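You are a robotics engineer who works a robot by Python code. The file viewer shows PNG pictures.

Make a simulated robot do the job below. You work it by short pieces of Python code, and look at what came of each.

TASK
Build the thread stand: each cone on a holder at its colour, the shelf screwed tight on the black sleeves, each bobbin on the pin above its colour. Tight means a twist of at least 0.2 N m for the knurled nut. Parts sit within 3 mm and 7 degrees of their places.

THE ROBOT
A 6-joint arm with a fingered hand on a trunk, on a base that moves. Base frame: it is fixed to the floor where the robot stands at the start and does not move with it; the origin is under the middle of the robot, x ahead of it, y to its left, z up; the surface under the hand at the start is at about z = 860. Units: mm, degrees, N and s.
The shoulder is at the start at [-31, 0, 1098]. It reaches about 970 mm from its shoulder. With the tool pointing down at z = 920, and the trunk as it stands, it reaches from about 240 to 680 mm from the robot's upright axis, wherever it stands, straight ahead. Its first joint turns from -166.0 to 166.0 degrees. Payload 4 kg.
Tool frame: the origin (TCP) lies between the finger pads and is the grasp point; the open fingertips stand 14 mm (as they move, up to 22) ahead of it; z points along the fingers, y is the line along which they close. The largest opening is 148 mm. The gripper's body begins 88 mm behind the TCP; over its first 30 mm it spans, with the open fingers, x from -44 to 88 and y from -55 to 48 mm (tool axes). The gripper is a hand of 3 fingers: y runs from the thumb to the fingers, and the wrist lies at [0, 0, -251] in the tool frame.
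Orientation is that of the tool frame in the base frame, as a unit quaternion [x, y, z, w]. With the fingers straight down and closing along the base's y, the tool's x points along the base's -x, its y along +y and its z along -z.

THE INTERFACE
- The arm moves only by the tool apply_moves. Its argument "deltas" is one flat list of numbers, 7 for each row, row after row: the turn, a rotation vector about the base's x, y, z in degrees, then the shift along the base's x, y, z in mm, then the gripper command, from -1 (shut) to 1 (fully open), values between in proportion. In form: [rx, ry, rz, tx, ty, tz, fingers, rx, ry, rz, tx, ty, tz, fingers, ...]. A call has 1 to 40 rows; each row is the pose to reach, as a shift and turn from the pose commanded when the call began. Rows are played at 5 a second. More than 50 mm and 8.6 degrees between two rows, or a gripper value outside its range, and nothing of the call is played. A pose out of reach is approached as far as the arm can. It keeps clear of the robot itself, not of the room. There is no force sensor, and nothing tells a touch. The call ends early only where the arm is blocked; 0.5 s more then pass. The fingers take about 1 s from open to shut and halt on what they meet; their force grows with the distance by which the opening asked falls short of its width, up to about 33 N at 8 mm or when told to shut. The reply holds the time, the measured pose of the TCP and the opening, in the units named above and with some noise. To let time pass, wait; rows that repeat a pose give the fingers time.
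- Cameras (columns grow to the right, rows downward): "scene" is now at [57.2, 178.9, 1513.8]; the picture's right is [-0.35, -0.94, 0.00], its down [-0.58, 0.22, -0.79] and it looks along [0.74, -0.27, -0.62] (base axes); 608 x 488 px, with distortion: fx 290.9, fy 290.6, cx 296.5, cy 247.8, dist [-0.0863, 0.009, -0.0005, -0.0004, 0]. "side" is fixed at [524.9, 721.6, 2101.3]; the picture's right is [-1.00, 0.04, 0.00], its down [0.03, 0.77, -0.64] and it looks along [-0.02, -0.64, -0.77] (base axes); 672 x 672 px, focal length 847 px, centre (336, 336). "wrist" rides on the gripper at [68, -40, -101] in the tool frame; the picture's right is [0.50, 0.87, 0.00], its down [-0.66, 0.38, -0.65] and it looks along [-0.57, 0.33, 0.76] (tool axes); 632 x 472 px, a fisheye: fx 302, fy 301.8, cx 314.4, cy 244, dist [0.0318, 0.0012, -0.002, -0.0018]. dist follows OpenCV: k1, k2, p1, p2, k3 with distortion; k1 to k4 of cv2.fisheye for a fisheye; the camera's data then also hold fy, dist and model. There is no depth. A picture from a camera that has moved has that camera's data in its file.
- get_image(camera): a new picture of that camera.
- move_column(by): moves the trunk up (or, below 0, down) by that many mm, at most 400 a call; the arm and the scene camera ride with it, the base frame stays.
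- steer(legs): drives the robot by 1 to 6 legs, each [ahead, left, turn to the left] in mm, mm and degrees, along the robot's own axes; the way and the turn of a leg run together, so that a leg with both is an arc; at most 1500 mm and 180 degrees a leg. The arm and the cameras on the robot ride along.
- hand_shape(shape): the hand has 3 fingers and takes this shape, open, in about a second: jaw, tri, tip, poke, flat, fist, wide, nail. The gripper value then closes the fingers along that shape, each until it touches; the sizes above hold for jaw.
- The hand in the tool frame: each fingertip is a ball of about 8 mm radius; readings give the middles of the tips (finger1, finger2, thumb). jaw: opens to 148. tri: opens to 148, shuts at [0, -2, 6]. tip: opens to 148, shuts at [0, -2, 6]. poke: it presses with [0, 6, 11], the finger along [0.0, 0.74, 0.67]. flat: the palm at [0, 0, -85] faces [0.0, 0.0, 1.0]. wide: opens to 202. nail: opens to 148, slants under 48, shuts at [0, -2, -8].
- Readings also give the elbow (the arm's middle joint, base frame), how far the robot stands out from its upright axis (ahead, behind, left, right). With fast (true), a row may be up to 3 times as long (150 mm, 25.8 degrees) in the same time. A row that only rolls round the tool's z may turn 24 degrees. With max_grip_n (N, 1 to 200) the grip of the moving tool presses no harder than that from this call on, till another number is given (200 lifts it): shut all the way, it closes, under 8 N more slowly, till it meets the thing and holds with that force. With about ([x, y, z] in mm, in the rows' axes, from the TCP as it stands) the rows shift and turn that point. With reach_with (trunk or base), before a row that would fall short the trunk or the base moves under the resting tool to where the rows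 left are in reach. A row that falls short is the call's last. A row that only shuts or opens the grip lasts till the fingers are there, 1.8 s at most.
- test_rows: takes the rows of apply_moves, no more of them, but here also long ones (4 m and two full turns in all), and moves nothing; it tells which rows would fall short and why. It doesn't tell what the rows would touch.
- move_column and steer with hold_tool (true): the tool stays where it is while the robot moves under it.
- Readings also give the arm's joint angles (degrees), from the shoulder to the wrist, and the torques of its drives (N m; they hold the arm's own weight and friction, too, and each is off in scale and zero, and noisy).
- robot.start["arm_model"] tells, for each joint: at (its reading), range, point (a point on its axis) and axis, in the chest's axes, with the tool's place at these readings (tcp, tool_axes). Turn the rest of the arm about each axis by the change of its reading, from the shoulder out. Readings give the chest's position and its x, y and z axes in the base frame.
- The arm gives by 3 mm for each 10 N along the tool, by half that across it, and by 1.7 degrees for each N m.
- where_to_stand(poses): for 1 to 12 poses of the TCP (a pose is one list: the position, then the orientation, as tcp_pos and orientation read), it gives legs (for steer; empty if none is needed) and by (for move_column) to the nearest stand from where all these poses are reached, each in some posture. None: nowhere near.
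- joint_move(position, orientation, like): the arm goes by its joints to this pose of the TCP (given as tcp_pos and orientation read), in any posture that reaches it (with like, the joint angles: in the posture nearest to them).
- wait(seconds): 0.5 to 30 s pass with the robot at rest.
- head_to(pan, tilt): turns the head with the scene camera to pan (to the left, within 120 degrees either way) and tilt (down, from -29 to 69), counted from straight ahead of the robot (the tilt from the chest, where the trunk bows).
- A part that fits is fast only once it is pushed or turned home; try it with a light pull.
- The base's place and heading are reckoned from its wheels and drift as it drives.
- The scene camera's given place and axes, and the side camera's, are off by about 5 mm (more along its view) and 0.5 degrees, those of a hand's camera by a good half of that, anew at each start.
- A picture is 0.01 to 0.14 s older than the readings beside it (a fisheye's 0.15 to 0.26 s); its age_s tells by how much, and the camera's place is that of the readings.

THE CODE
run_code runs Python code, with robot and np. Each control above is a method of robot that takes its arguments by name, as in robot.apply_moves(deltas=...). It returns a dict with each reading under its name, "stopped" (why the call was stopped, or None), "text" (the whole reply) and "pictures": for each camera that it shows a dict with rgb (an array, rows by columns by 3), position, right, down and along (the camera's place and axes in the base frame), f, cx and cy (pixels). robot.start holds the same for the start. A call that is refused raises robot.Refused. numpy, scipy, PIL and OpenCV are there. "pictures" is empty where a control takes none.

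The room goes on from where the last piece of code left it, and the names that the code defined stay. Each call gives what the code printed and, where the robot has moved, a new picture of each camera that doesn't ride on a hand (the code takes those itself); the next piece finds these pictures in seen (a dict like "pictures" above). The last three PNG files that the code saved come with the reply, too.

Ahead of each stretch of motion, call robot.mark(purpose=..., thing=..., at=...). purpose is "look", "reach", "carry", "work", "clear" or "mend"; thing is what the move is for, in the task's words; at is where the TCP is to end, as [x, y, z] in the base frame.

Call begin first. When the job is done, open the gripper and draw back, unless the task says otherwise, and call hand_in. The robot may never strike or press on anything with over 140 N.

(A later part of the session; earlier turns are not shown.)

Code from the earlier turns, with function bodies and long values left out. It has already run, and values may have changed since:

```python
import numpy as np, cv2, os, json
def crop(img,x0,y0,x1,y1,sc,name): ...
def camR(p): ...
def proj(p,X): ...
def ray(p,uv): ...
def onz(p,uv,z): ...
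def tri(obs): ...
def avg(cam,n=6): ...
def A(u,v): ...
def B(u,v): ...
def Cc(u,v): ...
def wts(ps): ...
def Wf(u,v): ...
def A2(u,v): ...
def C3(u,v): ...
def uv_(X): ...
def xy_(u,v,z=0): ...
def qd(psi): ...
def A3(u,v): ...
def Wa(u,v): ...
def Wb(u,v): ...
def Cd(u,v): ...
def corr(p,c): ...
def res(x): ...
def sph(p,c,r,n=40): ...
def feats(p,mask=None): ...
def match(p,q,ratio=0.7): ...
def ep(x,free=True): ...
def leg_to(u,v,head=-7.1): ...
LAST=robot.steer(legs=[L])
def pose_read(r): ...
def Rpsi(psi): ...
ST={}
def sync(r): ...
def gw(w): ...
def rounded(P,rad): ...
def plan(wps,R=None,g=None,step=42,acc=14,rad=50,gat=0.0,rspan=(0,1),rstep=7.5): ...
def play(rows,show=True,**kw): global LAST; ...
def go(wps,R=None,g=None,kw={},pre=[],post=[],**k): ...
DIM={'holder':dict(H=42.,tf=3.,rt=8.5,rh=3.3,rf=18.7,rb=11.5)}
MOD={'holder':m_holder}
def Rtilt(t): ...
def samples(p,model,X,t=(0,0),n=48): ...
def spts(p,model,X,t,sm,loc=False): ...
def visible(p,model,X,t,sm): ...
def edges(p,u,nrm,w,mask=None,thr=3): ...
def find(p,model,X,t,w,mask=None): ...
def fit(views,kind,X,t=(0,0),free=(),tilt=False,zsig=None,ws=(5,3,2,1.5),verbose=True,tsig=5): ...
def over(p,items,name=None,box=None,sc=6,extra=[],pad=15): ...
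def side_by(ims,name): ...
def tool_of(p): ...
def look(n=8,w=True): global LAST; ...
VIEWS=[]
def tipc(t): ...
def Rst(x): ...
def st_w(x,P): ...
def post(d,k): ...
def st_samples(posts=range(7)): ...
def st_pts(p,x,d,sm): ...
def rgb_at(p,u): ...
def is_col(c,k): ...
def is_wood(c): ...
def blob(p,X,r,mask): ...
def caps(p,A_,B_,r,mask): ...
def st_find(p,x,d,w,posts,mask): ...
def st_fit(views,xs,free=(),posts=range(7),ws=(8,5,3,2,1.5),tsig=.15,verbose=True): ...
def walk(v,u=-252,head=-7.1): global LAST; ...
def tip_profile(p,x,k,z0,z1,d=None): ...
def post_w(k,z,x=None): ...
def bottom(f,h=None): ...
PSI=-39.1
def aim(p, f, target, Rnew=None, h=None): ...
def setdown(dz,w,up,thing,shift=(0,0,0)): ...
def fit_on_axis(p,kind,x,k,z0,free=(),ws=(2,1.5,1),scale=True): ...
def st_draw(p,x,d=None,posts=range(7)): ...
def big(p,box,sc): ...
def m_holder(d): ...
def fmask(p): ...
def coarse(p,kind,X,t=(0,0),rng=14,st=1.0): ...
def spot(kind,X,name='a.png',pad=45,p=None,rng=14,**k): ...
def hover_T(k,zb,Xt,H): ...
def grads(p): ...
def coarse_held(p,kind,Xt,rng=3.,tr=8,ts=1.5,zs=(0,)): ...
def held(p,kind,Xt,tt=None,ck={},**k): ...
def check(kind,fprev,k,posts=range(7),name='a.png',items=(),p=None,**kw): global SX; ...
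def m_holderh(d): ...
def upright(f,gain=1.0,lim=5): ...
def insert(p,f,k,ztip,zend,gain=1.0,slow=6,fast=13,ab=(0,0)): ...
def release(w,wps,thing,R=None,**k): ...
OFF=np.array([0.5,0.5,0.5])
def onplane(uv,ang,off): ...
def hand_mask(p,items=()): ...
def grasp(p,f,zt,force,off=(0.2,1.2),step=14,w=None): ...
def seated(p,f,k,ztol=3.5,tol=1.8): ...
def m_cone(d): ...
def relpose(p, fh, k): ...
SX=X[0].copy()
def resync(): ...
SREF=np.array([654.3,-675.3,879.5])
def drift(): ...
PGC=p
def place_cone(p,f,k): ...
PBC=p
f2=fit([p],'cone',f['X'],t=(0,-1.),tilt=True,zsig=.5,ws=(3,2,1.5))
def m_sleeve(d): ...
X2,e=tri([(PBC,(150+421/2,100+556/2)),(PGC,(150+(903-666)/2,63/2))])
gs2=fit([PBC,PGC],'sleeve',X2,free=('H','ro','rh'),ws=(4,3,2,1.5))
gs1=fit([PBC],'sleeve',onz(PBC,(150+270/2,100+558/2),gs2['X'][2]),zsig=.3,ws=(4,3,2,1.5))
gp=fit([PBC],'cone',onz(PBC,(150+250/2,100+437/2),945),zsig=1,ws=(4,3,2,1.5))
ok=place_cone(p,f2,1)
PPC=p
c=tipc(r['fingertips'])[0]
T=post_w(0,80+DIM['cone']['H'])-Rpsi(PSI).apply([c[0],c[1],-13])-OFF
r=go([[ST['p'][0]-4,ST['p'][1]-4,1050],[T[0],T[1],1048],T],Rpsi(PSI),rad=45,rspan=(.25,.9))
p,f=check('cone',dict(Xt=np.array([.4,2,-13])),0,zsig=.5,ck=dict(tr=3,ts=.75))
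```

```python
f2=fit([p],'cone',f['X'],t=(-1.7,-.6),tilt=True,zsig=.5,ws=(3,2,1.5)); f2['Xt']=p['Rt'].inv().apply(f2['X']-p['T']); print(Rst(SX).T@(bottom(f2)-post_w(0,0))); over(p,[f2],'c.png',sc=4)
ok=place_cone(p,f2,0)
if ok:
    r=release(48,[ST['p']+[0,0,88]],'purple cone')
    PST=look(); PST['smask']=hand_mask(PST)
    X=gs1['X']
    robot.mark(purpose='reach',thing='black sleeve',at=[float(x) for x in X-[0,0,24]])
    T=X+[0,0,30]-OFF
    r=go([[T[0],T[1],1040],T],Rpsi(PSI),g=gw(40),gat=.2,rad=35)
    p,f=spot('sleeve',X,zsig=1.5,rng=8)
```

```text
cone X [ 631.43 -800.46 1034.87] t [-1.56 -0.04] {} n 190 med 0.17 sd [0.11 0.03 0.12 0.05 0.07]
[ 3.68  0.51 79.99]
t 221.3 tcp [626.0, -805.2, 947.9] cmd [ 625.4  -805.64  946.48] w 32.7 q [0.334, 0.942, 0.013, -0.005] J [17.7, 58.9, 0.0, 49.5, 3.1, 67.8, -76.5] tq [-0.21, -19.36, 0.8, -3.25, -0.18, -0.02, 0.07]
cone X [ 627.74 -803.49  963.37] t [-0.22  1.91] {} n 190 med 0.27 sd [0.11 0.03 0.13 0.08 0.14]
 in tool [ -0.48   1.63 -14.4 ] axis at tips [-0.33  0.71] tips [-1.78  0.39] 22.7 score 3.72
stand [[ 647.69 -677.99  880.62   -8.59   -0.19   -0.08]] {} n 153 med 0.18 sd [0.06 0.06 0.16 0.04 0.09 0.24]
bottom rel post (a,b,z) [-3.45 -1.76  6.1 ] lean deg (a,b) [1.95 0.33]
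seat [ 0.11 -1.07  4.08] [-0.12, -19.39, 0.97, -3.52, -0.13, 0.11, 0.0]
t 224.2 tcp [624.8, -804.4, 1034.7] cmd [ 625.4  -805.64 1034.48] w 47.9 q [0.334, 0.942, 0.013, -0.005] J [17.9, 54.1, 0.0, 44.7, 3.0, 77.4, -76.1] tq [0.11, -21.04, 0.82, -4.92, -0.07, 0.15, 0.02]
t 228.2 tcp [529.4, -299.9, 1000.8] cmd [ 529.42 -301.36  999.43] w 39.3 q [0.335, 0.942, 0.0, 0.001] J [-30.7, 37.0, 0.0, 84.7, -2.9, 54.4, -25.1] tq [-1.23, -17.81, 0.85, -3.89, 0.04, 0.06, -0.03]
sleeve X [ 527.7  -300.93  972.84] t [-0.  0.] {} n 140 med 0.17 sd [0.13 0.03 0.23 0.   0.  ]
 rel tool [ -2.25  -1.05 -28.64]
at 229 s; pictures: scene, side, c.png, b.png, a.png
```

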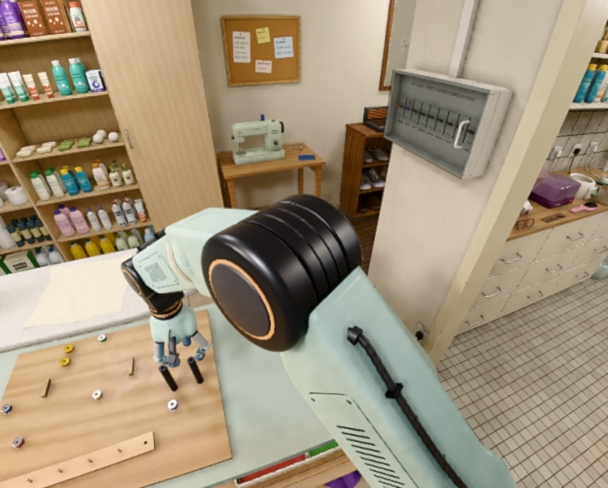

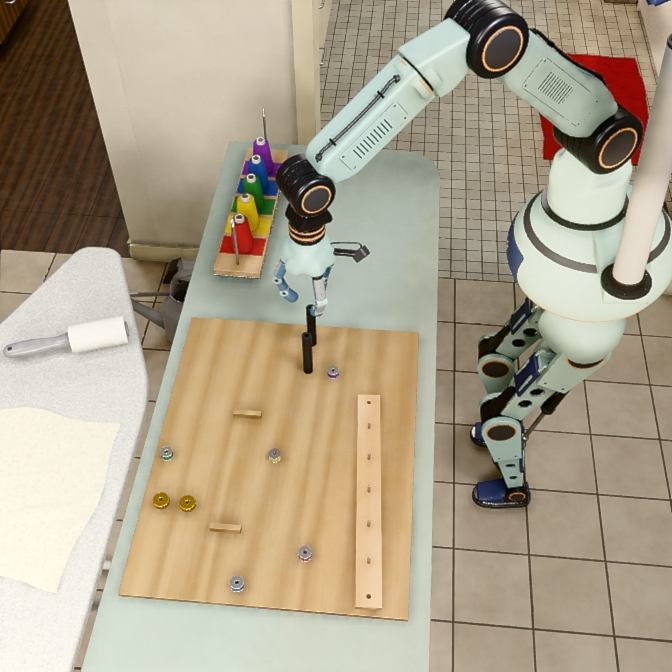

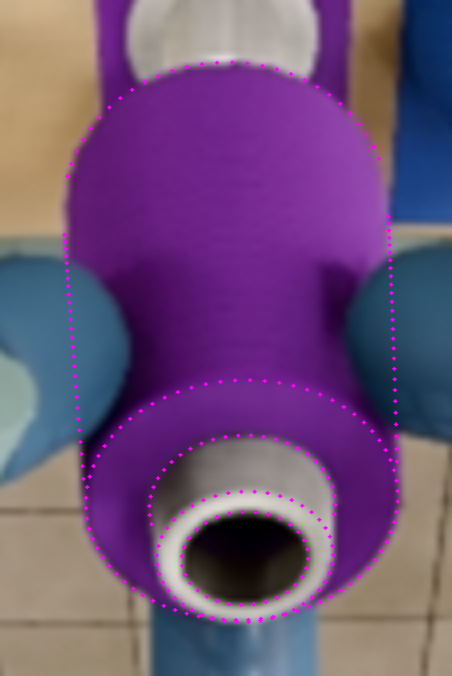

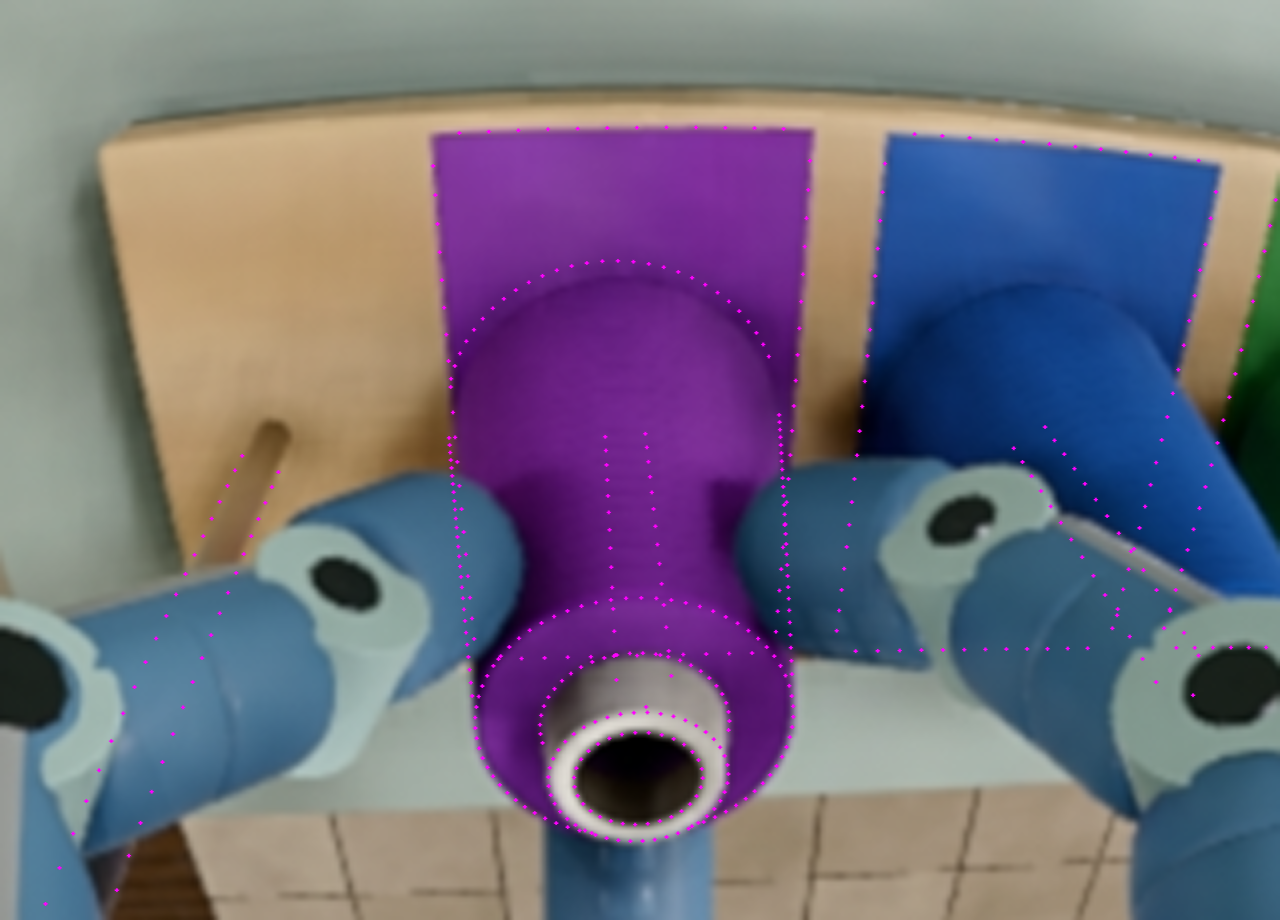

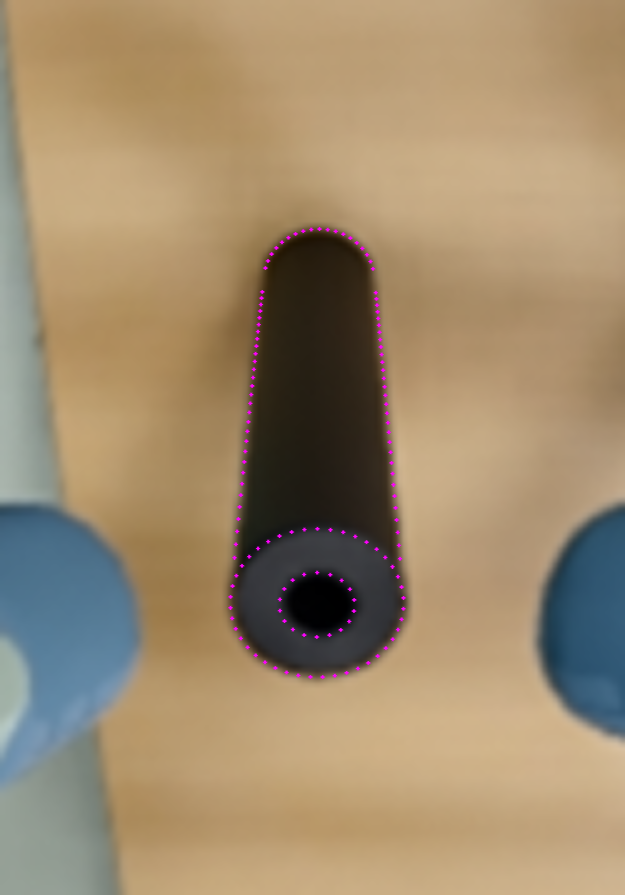

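```python
f=fit([p],'sleeve',onz(p,proj(p,f['X'])[0],970.3),zsig=.01,free=('H','ro','rh'),ws=(2,1.5)); DIM['sleeve'].update(f['d']); PS1=p
g=fit([PPC],'sleeve',gs2['X'],ws=(4,3,2,1.5))
r=grasp(p,f,-24,10,off=(0.,1.0),w=34,step=16); c=tipc(r['fingertips'])[0]
robot.mark(purpose='carry',thing='black sleeve',at=[float(x) for x in post_w(6,76)])
T=hover_T(6,137,[c[0],c[1],-24],DIM['sleeve']['H']); print(T)
r=go([[ST['p'][0],ST['p'][1]-5,1075],[T[0]-60,T[1]+40,1100],T],rad=60)
p,f=check('sleeve',dict(Xt=np.array([.4,2,-24])),6,zsig=.4,ck=dict(tr=4,ts=.5))
```

```text
sleeve X [ 529.16 -301.18  970.3 ] t [-0.  0.] {'H': 101.35, 'ro': 8.8, 'rh': 3.74} n 143 med 0.18 sd [0.04 0.03 0.01 0.   0.  ]
sleeve X [ 539.2  -236.42  970.48] t [-0. -0.] {} n 102 med 0.13 sd [0.16 0.03 0.2  0.   0.  ]
t 231.9 tcp [527.7, -302.3, 944.5] cmd [ 528.09 -303.42  944.25] w 14.1 q [0.335, 0.942, 0.001, 0.001] J [-30.3, 41.4, 0.0, 86.9, -3.1, 47.6, -25.1] tq [-2.08, -18.26, 0.73, -3.89, -0.04, 0.14, -0.01]
 tips [[12.8, 7.2, 6.3], [-12.2, 6.1, 5.1], [-0.6, -14.0, 5.3]] (array([0.59, 0.08]), np.float64(14.133508235368048), np.float64(5.566666666666666))
[ 620.31 -856.73 1095.02]
t 236.3 tcp [619.6, -856.0, 1094.3] cmd [ 620.31 -856.73 1095.02] w 14.4 q [0.335, 0.942, 0.001, 0.001] J [21.7, 61.7, 0.0, 19.5, 1.8, 94.4, -78.9] tq [-0.28, -22.57, 0.94, -4.55, -0.09, 0.04, 0.05]
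sleeve X [ 620.93 -854.72 1120.51] t [-0.33 -0.42] {} n 106 med 0.15 sd [0.31 0.05 0.26 0.04 0.13]
 in tool [ -0.35   1.61 -25.54] axis at tips [-0.58  1.51] tips [0.6  0.08] 14.1 score 3.6
stand [[ 646.9  -676.91  877.67   -8.69   -0.12    0.04]] {} n 290 med 0.16 sd [0.09 0.1  0.23 0.04 0.08 0.14]
bottom rel post (a,b,z) [  1.95   0.16 141.11] lean deg (a,b) [-0.48  0.14]
at 237 s; pictures: scene, side, a.png
```

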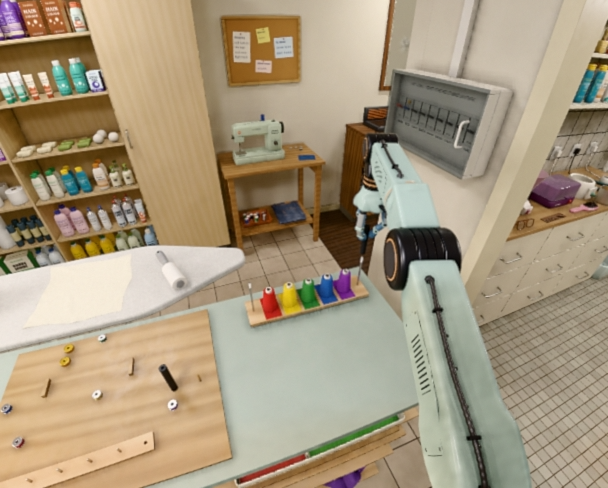

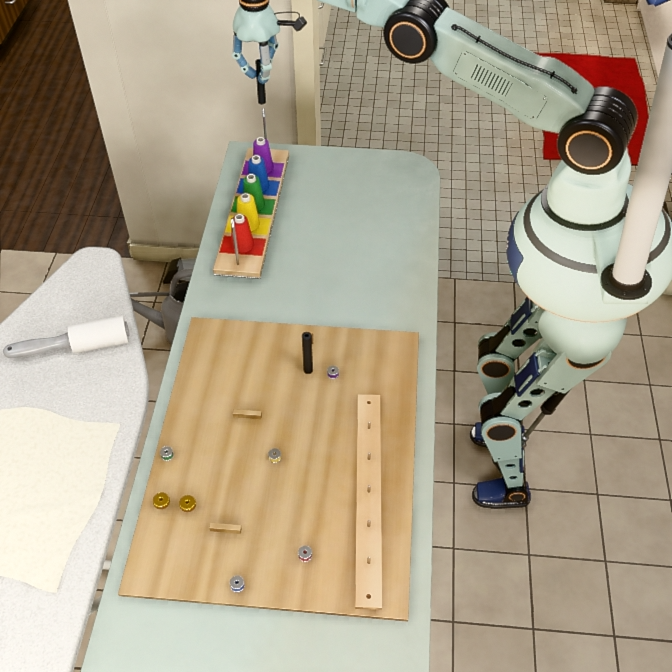

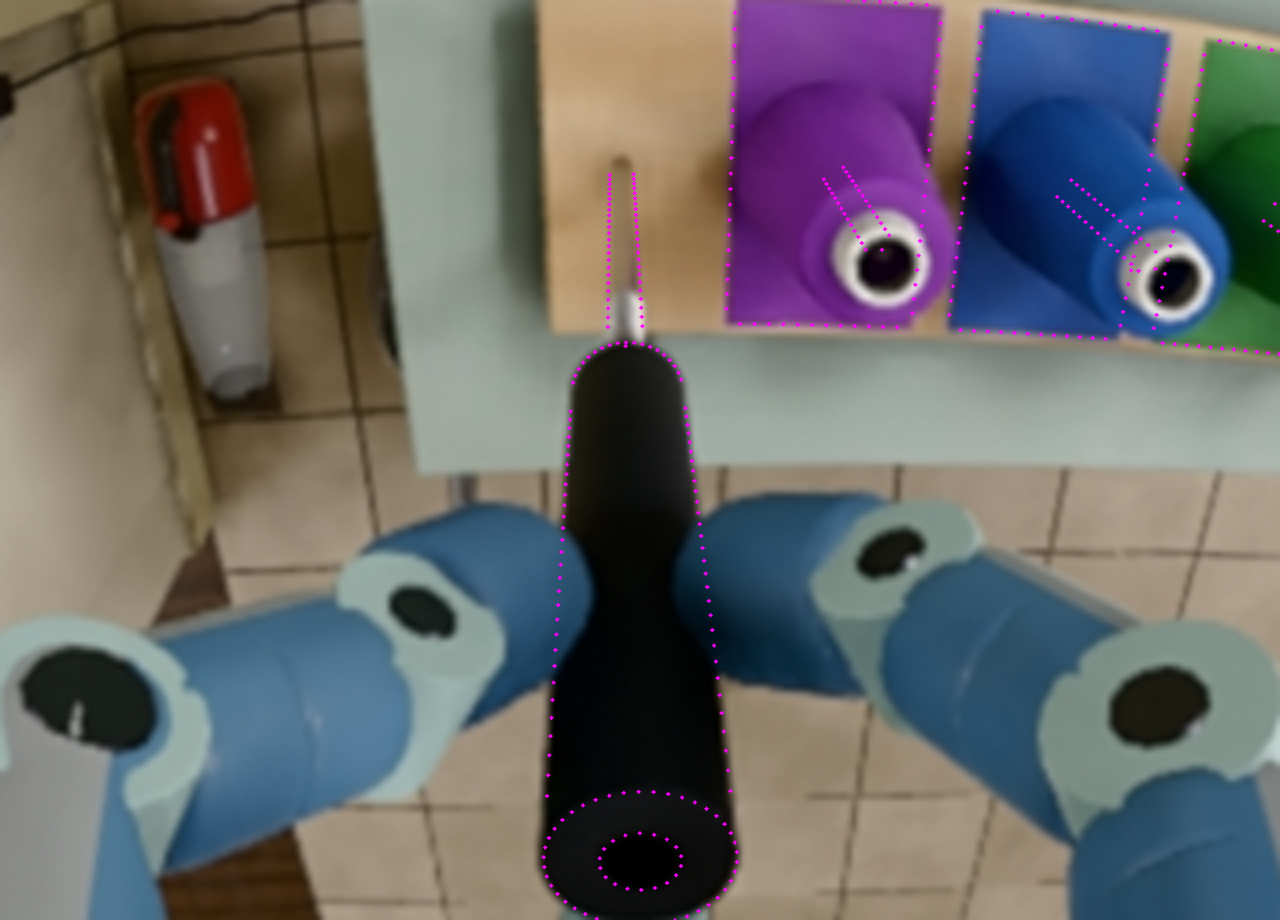

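```python
PSV=p; FSV=f
SV=[]
for i,q in enumerate(VIEWS):
    if 'smask' in q:
        x0=SREF.copy() if q['T'] is None else None
        for init in (np.r_[SREF,-8.6,0,0],np.r_[648,-679,879.5,-8.6,0,0]):
            X,d,F=st_fit([q],[init],posts=[5,6],verbose=False,tsig=.3)
            if len(F[0][0])>120: break
        q['SX']=X[0]; SV.append(q)
        vis=[]
        for k in (5,6):
            u=proj(q,post_w(k,124,X[0]))[0]; ok_=0<u[0]<631 and 0<u[1]<471 and not q['smask'][int(u[1]),int(u[0])]
            vis.append((k,ok_,round(float(np.linalg.norm(post_w(k,124,X[0])-q['position'])))))
        print(i,X[0],len(F[0][0]),[v for v in vis if v[1]])
```

```text
1 [ 654.26 -674.87  879.13   -8.6    -0.1     0.03] 286 []
2 [ 655.63 -674.63  878.9    -8.69   -0.08    0.13] 205 []
3 [ 653.95 -674.54  879.16   -8.72   -0.07    0.13] 211 []
4 [ 655.13 -675.01  879.55   -8.79   -0.17   -0.02] 159 []
code24:68: RuntimeWarning: invalid value encountered in sqrt
  X,d=unp(z); e=rs(z); sd=np.sqrt(np.diag(np.linalg.inv(so.jac.T@so.jac)))
5 [ 642.67 -716.09  966.92 -103.6     0.      0.  ] 2 []
6 [ 652.85 -673.32  879.68   -8.57   -0.11    0.14] 280 []
8 [ 655.14 -675.55  879.45   -8.53   -0.07    0.18] 300 [(6, True, 169)]
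9 [ 653.61 -674.52  883.28   -8.55   -0.12    0.1 ] 200 []
10 [ 653.56 -675.17  879.18   -8.56   -0.14    0.13] 371 [(5, True, 295)]
12 [ 653.85 -673.64  879.63   -8.51   -0.02    0.2 ] 361 [(5, True, 220), (6, True, 217)]
13 [ 655.1  -673.62  881.3    -8.56   -0.14    0.  ] 233 []
15 [ 654.87 -675.01  880.08   -8.59    0.04    0.07] 341 [(5, True, 169)]
16 [ 654.54 -673.98  880.67   -8.62    0.02   -0.02] 231 []
18 [ 655.22 -676.27  880.06   -8.5    -0.07   -0.12] 297 []
19 [ 653.22 -675.51  881.22   -8.54    0.04   -0.01] 158 [(5, True, 101)]
20 [ 653.86 -676.51  879.4    -8.56    0.      0.05] 347 []
22 [ 654.08 -677.13  879.92   -8.63   -0.1     0.05] 318 []
23 [ 654.48 -676.54  881.42   -8.64   -0.04    0.07] 190 []
24 [ 654.56 -675.92  881.03   -8.61   -0.05   -0.03] 189 []
25 [ 654.5  -676.1   878.83   -8.64   -0.08    0.  ] 338 []
27 [ 648.75 -682.06  879.83   -8.53   -0.04    0.02] 335 [(5, True, 178)]
28 [ 648.04 -679.65  881.37   -8.54   -0.07    0.14] 236 [(5, True, 151)]
30 [ 649.01 -679.59  877.9    -8.62    0.04    0.17] 321 [(5, True, 229), (6, True, 232)]
31 [ 648.32 -680.78  880.22   -8.58   -0.08    0.13] 227 []
33 [ 648.47 -679.87  879.54   -8.65   -0.08    0.27] 277 [(6, True, 184)]
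34 [ 648.75 -678.97  880.32   -8.53   -0.11    0.22] 180 [(6, True, 147)]
36 [ 646.85 -678.12  878.32   -8.71   -0.13   -0.01] 208 []
37 [ 647.7  -678.    880.58   -8.59   -0.18    0.01] 123 []
38 [ 647.98 -678.02  878.46   -8.63   -0.19    0.04] 216 []
40 [ 646.9  -676.91  877.66   -8.68   -0.11    0.06] 232 []
at 237 s; pictures: none, as the robot has not moved
```

```python
sel=[(8,6),(12,6),(30,6),(33,6),(34,6),(40,6),(12,5),(15,5),(27,5),(28,5)]
def prof(q,k):
    im=tip_profile(q,q['SX'],k,90,140); im[::6,64]=(255,0,0); return im
side_by([prof(VIEWS[i],k) for i,k in sel],'a.png')
```

```text
at 237 s; pictures: a.png
```

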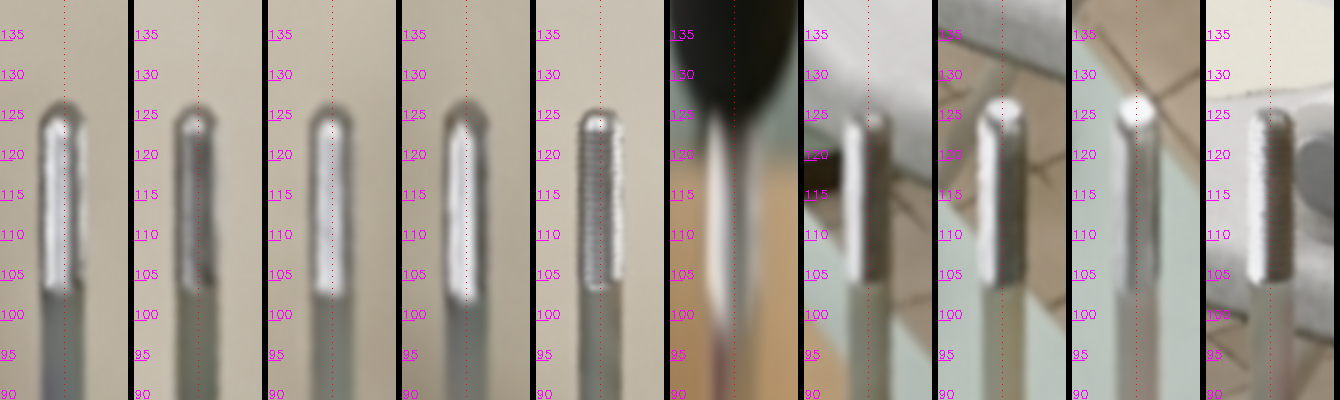

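```python
Rn=upright(f,.7)
r=go([aim(p,f,post_w(6,130),Rn)],Rn,step=6,acc=5)
p,f=check('sleeve',f,6,posts=[5,6],zsig=.4,ck=dict(tr=3,ts=.5))
```

```text
t 237.9 tcp [618.9, -855.8, 1083.1] cmd [ 618.74 -856.92 1083.92] w 14.4 q [0.335, 0.942, 0.002, -0.003] J [21.6, 61.0, 0.0, 23.1, 1.8, 92.1, -79.0] tq [0.43, -22.26, 0.92, -4.77, -0.1, 0.06, 0.0]
sleeve X [ 619.22 -854.62 1111.1 ] t [-0.03 -0.41] {} n 104 med 0.12 sd [0.26 0.04 0.21 0.04 0.11]
 in tool [  0.52   0.72 -26.59] axis at tips [0.09 0.86] tips [ 0.31 -0.33] 13.7 score 3.59
stand [[ 646.29 -677.12  878.3    -8.55   -0.13    0.2 ]] {} n 213 med 0.14 sd [0.09 0.1  0.22 0.04 0.09 0.16]
bottom rel post (a,b,z) [ -0.06   0.75 130.96] lean deg (a,b) [-0.58 -0.18]
at 238 s; pictures: scene, side, a.png
```

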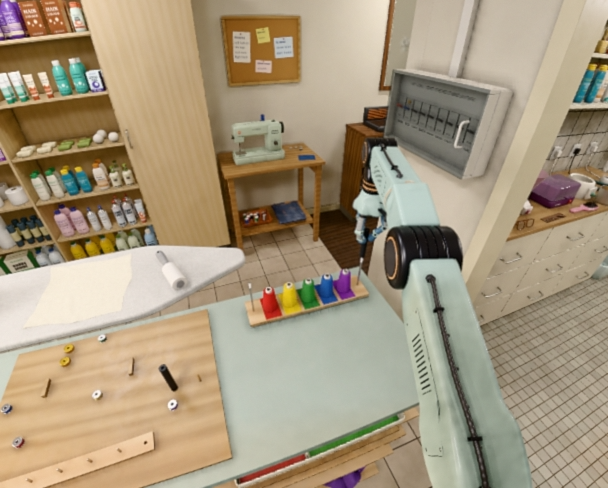

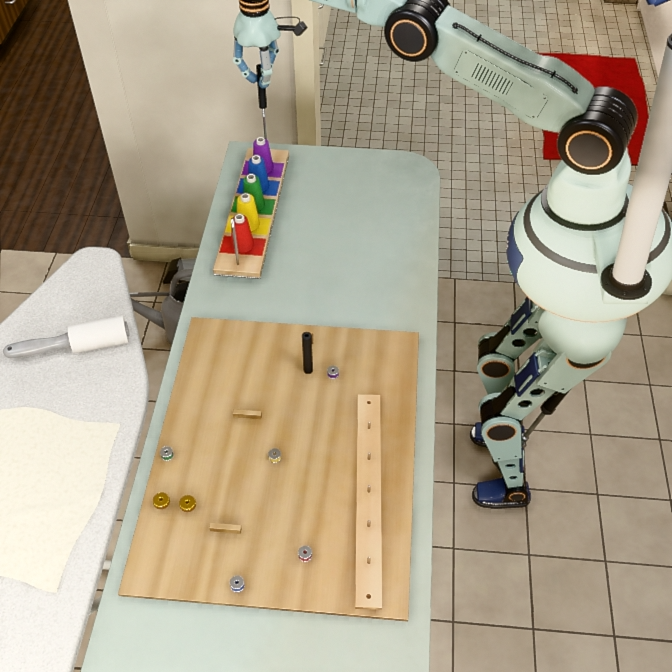

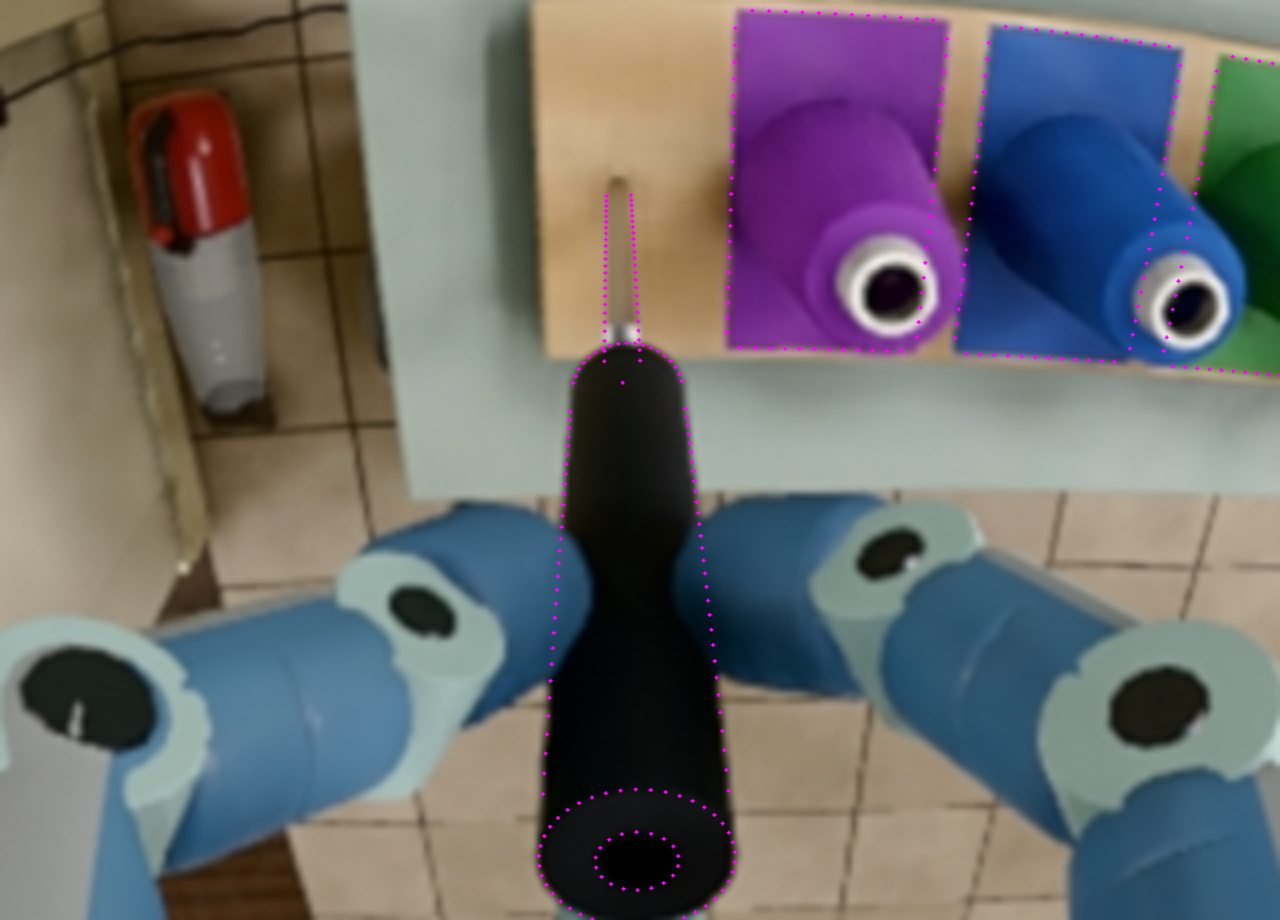

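```python
def thread_on(p,f,k,kind,z1,zend,ab=(0,0),fast=16,ck=dict(tr=4,ts=.5,zs=(0,3,6)),posts=[5,6]):
    sh=Rst(SX)@np.r_[ab,0]; z0=(Rst(SX).T@(bottom(f)-post_w(k,0)))[2]
    A0=aim(p,f,post_w(k,z0-1)+sh); A1=aim(p,f,post_w(k,z1)+sh)
    rows=[np.r_[0,0,0,A0-ST['p'],ST['g']]]; n=int(np.ceil((A0[2]-A1[2])/3.5))
    rows+=[np.r_[0,0,0,A0+(A1-A0)*(i+1)/n-ST['p'],ST['g']] for i in range(n)]
    play(rows)
    p2,f2=check(kind,f,k,posts=posts,zsig=1.5,ck=ck,name='a.png'); e=relpose(p2,(p,f),k); print('as held before',e)
    return p2,f2,e
p2,f2,e=thread_on(p,f,6,'sleeve',110,2,ab=(-.2,0))
```

```text
t 240.2 tcp [618.8, -857.4, 1060.5] cmd [ 618.42 -857.69 1062.97] w 14.4 q [0.335, 0.942, 0.002, -0.004] J [21.6, 59.4, 0.0, 29.9, 1.8, 87.0, -79.1] tq [0.41, -22.33, 1.05, -4.62, -0.07, 0.11, 0.02]
sleeve X [ 618.02 -855.16 1090.06] t [-0.4  -1.23] {} n 103 med 0.11 sd [0.24 0.04 0.2  0.03 0.11]
 in tool [  1.89   0.07 -27.66] axis at tips [0.99 0.35] tips [ 0.31 -0.33] 13.7 score 3.61
stand [[ 647.89 -678.    878.18   -8.66   -0.22    0.16]] {} n 190 med 0.13 sd [0.09 0.09 0.2  0.04 0.09 0.18]
bottom rel post (a,b,z) [ -0.85   0.13 109.79] lean deg (a,b) [-1.4  -0.03]
as held before [ -0.76   0.34 108.69]
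at 241 s; pictures: scene, side, a.png
```

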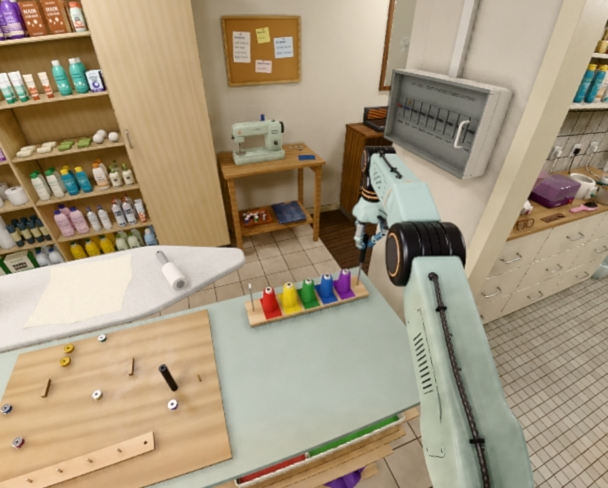

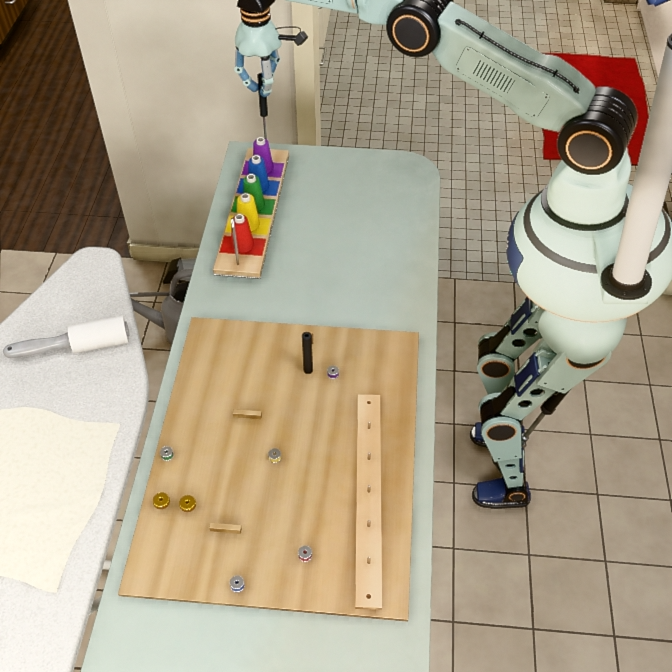

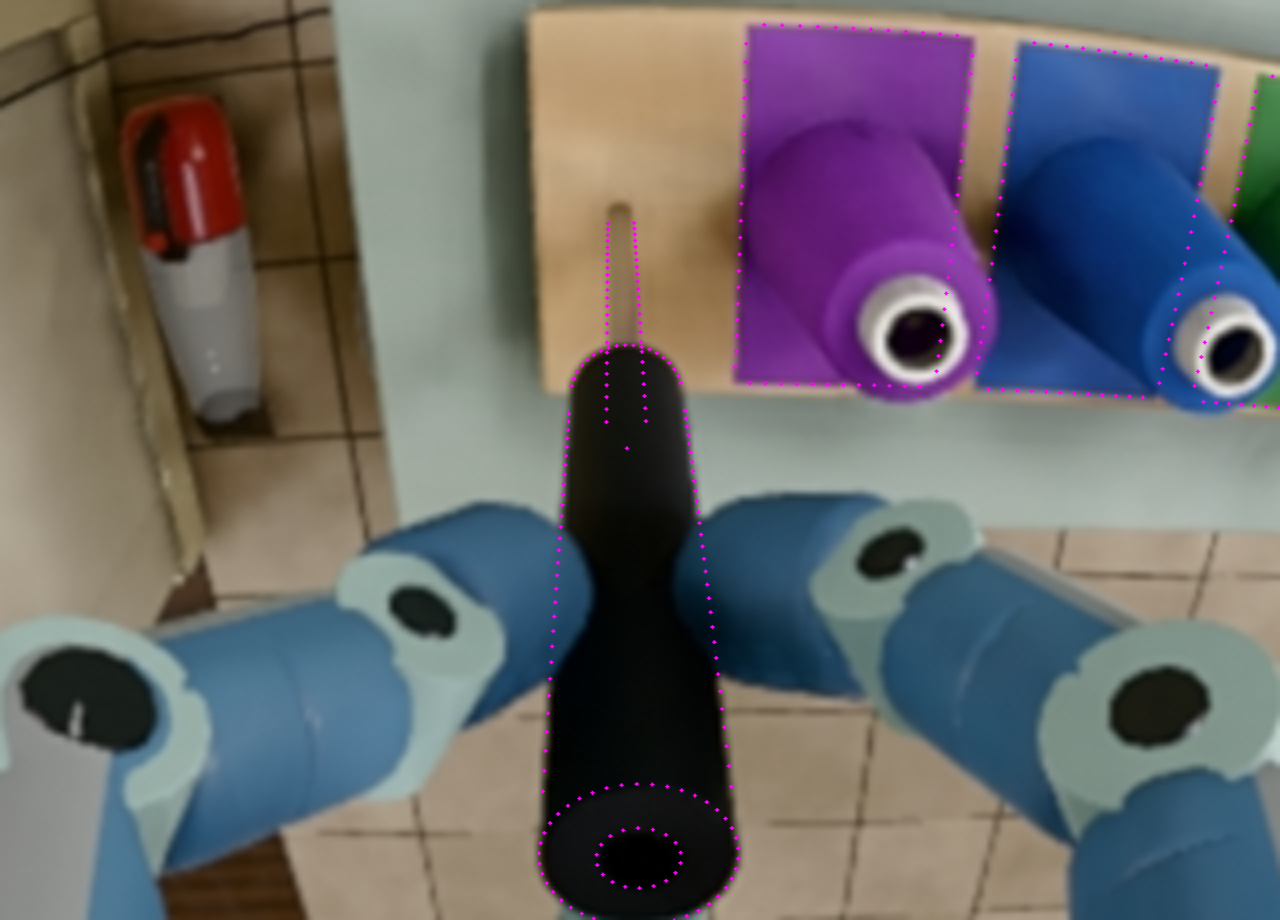

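```python
r=go([ST['p']+Rst(SX)@np.array([.4,-.2,-107.5])],step=22,acc=6)
p3,f3=check('sleeve',f,6,posts=[5,6],zsig=1.5,ck=dict(tr=3,ts=.5,zs=(0,2)),name='a.png'); print(relpose(p3,(p,f),6),LAST['joint torques'])
```

```text
t 242.8 tcp [618.8, -857.0, 954.8] cmd [ 618.48 -858.36  955.47] w 14.4 q [0.335, 0.942, 0.002, -0.003] J [21.4, 62.7, 0.0, 40.9, 1.8, 72.6, -79.3] tq [0.19, -21.39, 0.93, -4.17, -0.13, 0.29, 0.05]
sleeve X [ 618.1  -853.99  983.88] t [-0.2  -0.51] {} n 97 med 0.12 sd [0.24 0.04 0.2  0.04 0.11]
 in tool [  1.5    0.31 -27.87] axis at tips [0.99 0.39] tips [ 0.31 -0.33] 13.7 score 3.47
stand [[ 647.24 -676.03  880.62   -8.64   -0.18   -0.12]] {} n 81 med 0.19 sd [0.17 0.14 0.19 0.09 0.11 0.21]
bottom rel post (a,b,z) [-1.14  0.07  1.42] lean deg (a,b) [-0.39 -0.03]
[-0.18  0.21  0.13] [0.33, -22.1, 1.05, -4.36, -0.09, 0.24, 0.0]
at 243 s; pictures: scene, side, a.png
```

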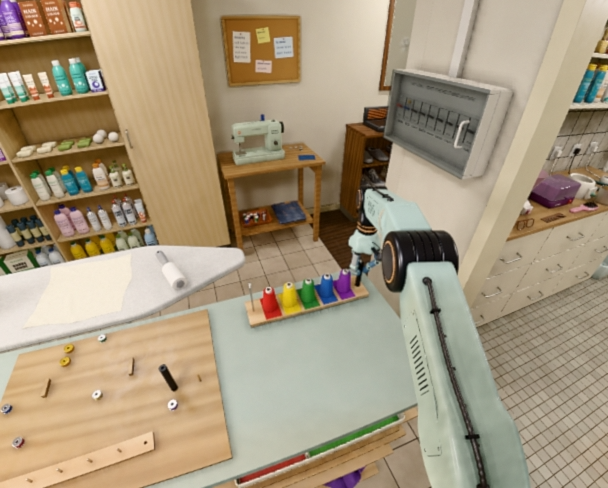

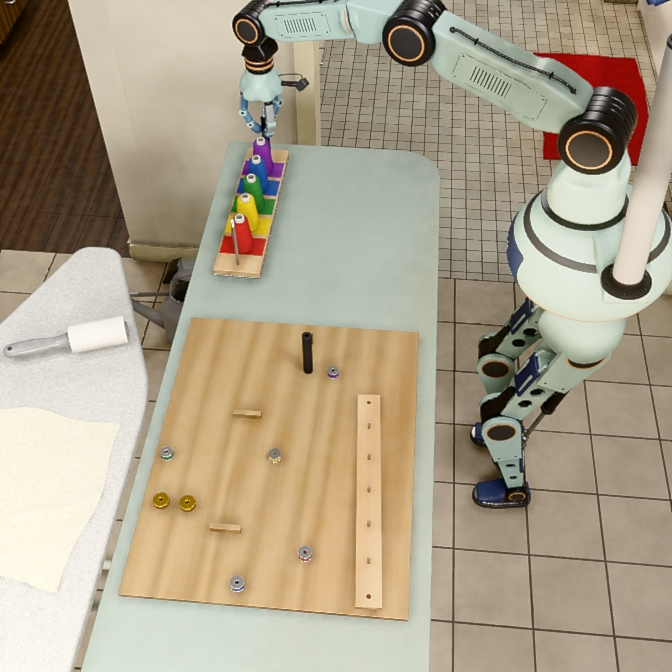

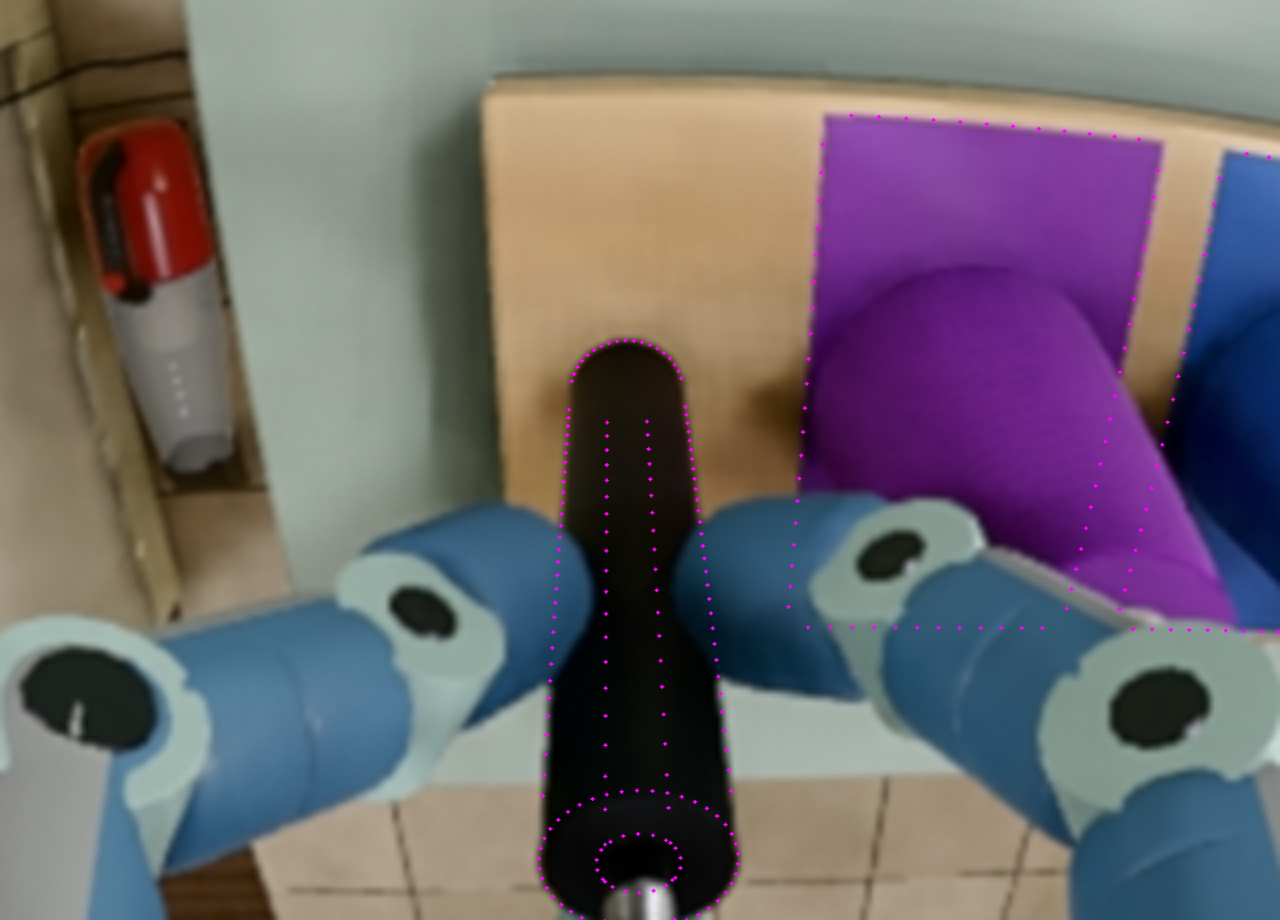

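```python
SX=PST['SX'].copy()
r=release(34,[ST['p']+[0,0,78]],'black sleeve')
X=np.array([538.5,-236.5,970.3])
robot.mark(purpose='reach',thing='black sleeve',at=[float(x) for x in X-[0,0,25]])
T=X+[0,0,30]-OFF
r=go([[T[0],T[1]-10,1038],T],Rpsi(PSI),g=gw(40),gat=.2,rad=35)
p,f=spot('sleeve',X,zsig=1.5,rng=8); crop(p['rgb'],0,0,632,472,2,'w.png')
```

```text
t 245.7 tcp [618.7, -856.9, 1032.1] cmd [ 618.48 -858.36 1033.47] w 34.8 q [0.335, 0.942, 0.002, -0.003] J [21.6, 59.3, 0.0, 34.9, 1.8, 81.9, -79.2] tq [0.82, -21.57, 1.01, -4.89, -0.06, 0.14, -0.03]
t 249.8 tcp [539.4, -234.7, 1000.4] cmd [ 538.  -237.   999.8] w 40.6 q [0.335, 0.942, -0.003, 0.002] J [-36.1, 42.6, 0.0, 74.3, -3.5, 59.5, -19.5] tq [-2.24, -19.58, 1.11, -4.21, 0.01, 0.04, -0.01]
sleeve X [ 538.24 -236.48  970.61] t [-0.  0.] {} n 139 med 0.14 sd [0.12 0.03 0.22 0.   0.  ]
 rel tool [  0.01  -2.11 -30.45]
at 250 s; pictures: scene, side, a.png, w.png
```

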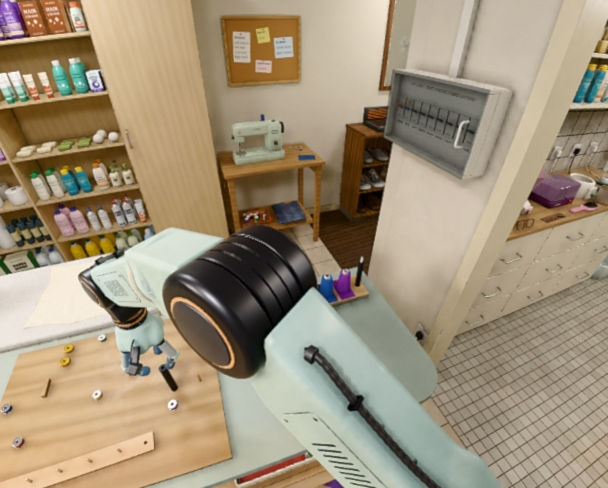

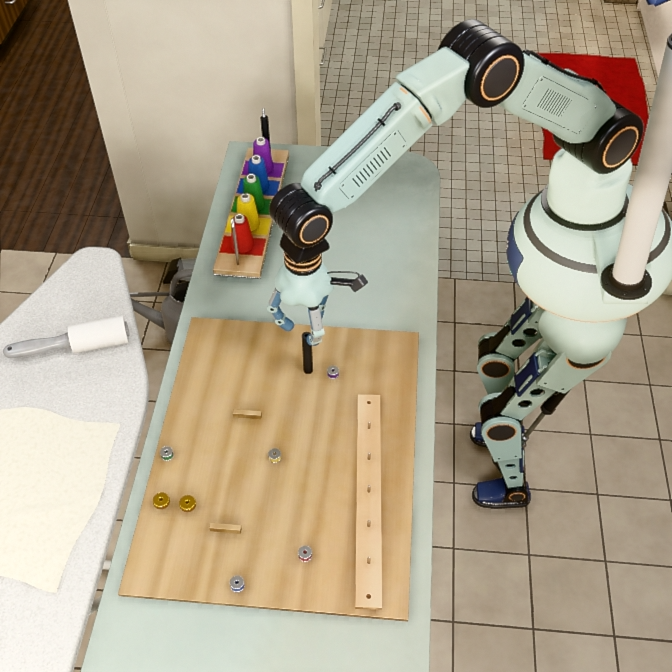

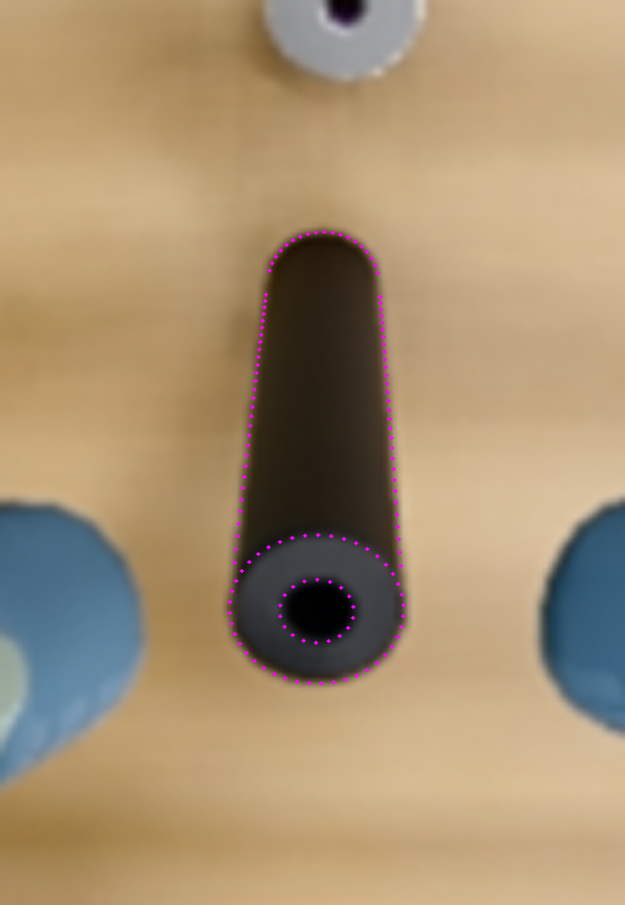

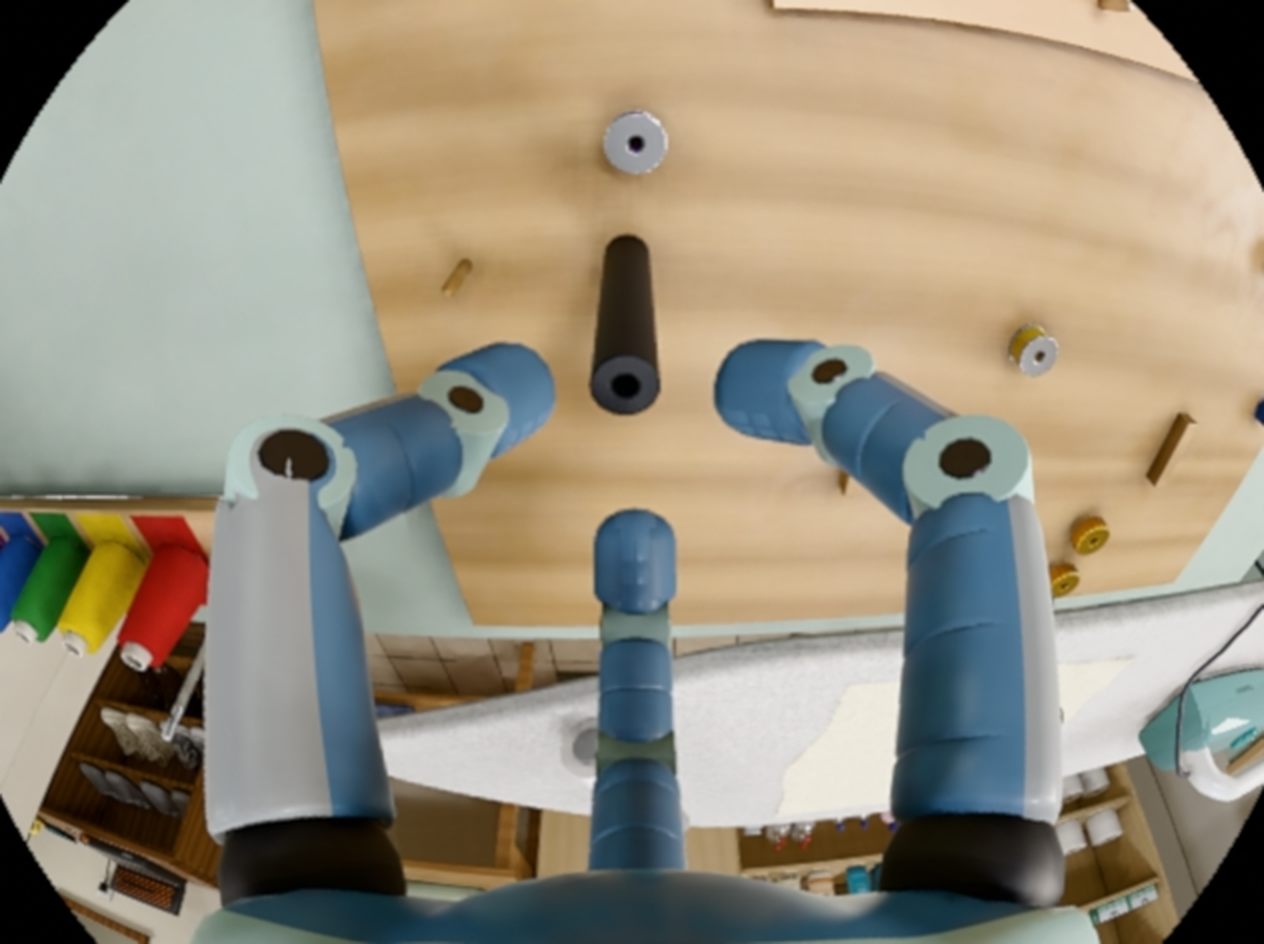

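```python
PS2=p
r=grasp(p,f,-24,10,off=(0.,1.0),w=34,step=16); c=tipc(r['fingertips'])[0]
robot.mark(purpose='carry',thing='black sleeve',at=[float(x) for x in post_w(5,76)])
T=hover_T(5,134,[c[0],c[1],-25],DIM['sleeve']['H']); print(T)
r=go([[ST['p'][0],ST['p'][1],1070],[T[0]-35,T[1]+45,1104],T],rad=60)
p,f=check('sleeve',dict(Xt=np.array([.4,2,-24.5])),5,posts=[5],zsig=.3,ck=dict(tr=4,ts=.5))
```

```text
t 253.4 tcp [537.5, -238.2, 944.2] cmd [ 537.41 -239.96  945.35] w 13.8 q [0.335, 0.942, -0.003, 0.001] J [-35.6, 46.5, 0.0, 76.9, -3.7, 53.0, -19.7] tq [-2.39, -19.63, 0.92, -3.98, -0.07, 0.13, 0.0]
 tips [[12.6, 6.6, 5.8], [-11.3, 6.2, 5.6], [-0.5, -13.5, 5.0]] (array([ 0.76, -0.  ]), np.float64(13.557995477961923), np.float64(5.466666666666666))
[ 675.32 -499.64 1087.7 ]
t 256.4 tcp [675.4, -500.0, 1087.3] cmd [ 675.32 -499.64 1087.7 ] w 13.6 q [0.335, 0.942, 0.001, 0.0] J [-9.6, 50.4, 0.0, 42.9, -0.8, 82.2, -47.8] tq [-1.44, -21.23, 0.86, -4.62, -0.14, 0.08, 0.07]
sleeve X [ 677.63 -495.4  1114.59] t [-2.12  0.28] {} n 97 med 0.14 sd [0.22 0.04 0.2  0.03 0.09]
 in tool [  1.21   3.08 -24.95] axis at tips [0.65 2.08] tips [1.83 0.23] 13.9 score 3.48
stand [[ 648.19 -684.07  879.55   -8.67   -0.     -0.  ]] {} n 230 med 0.1 sd [0.06 0.11 0.23 0.04 0.09 0.16]
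bottom rel post (a,b,z) [  0.75   6.56 133.76] lean deg (a,b) [-0.03  2.13]
at 257 s; pictures: scene, side, a.png
```

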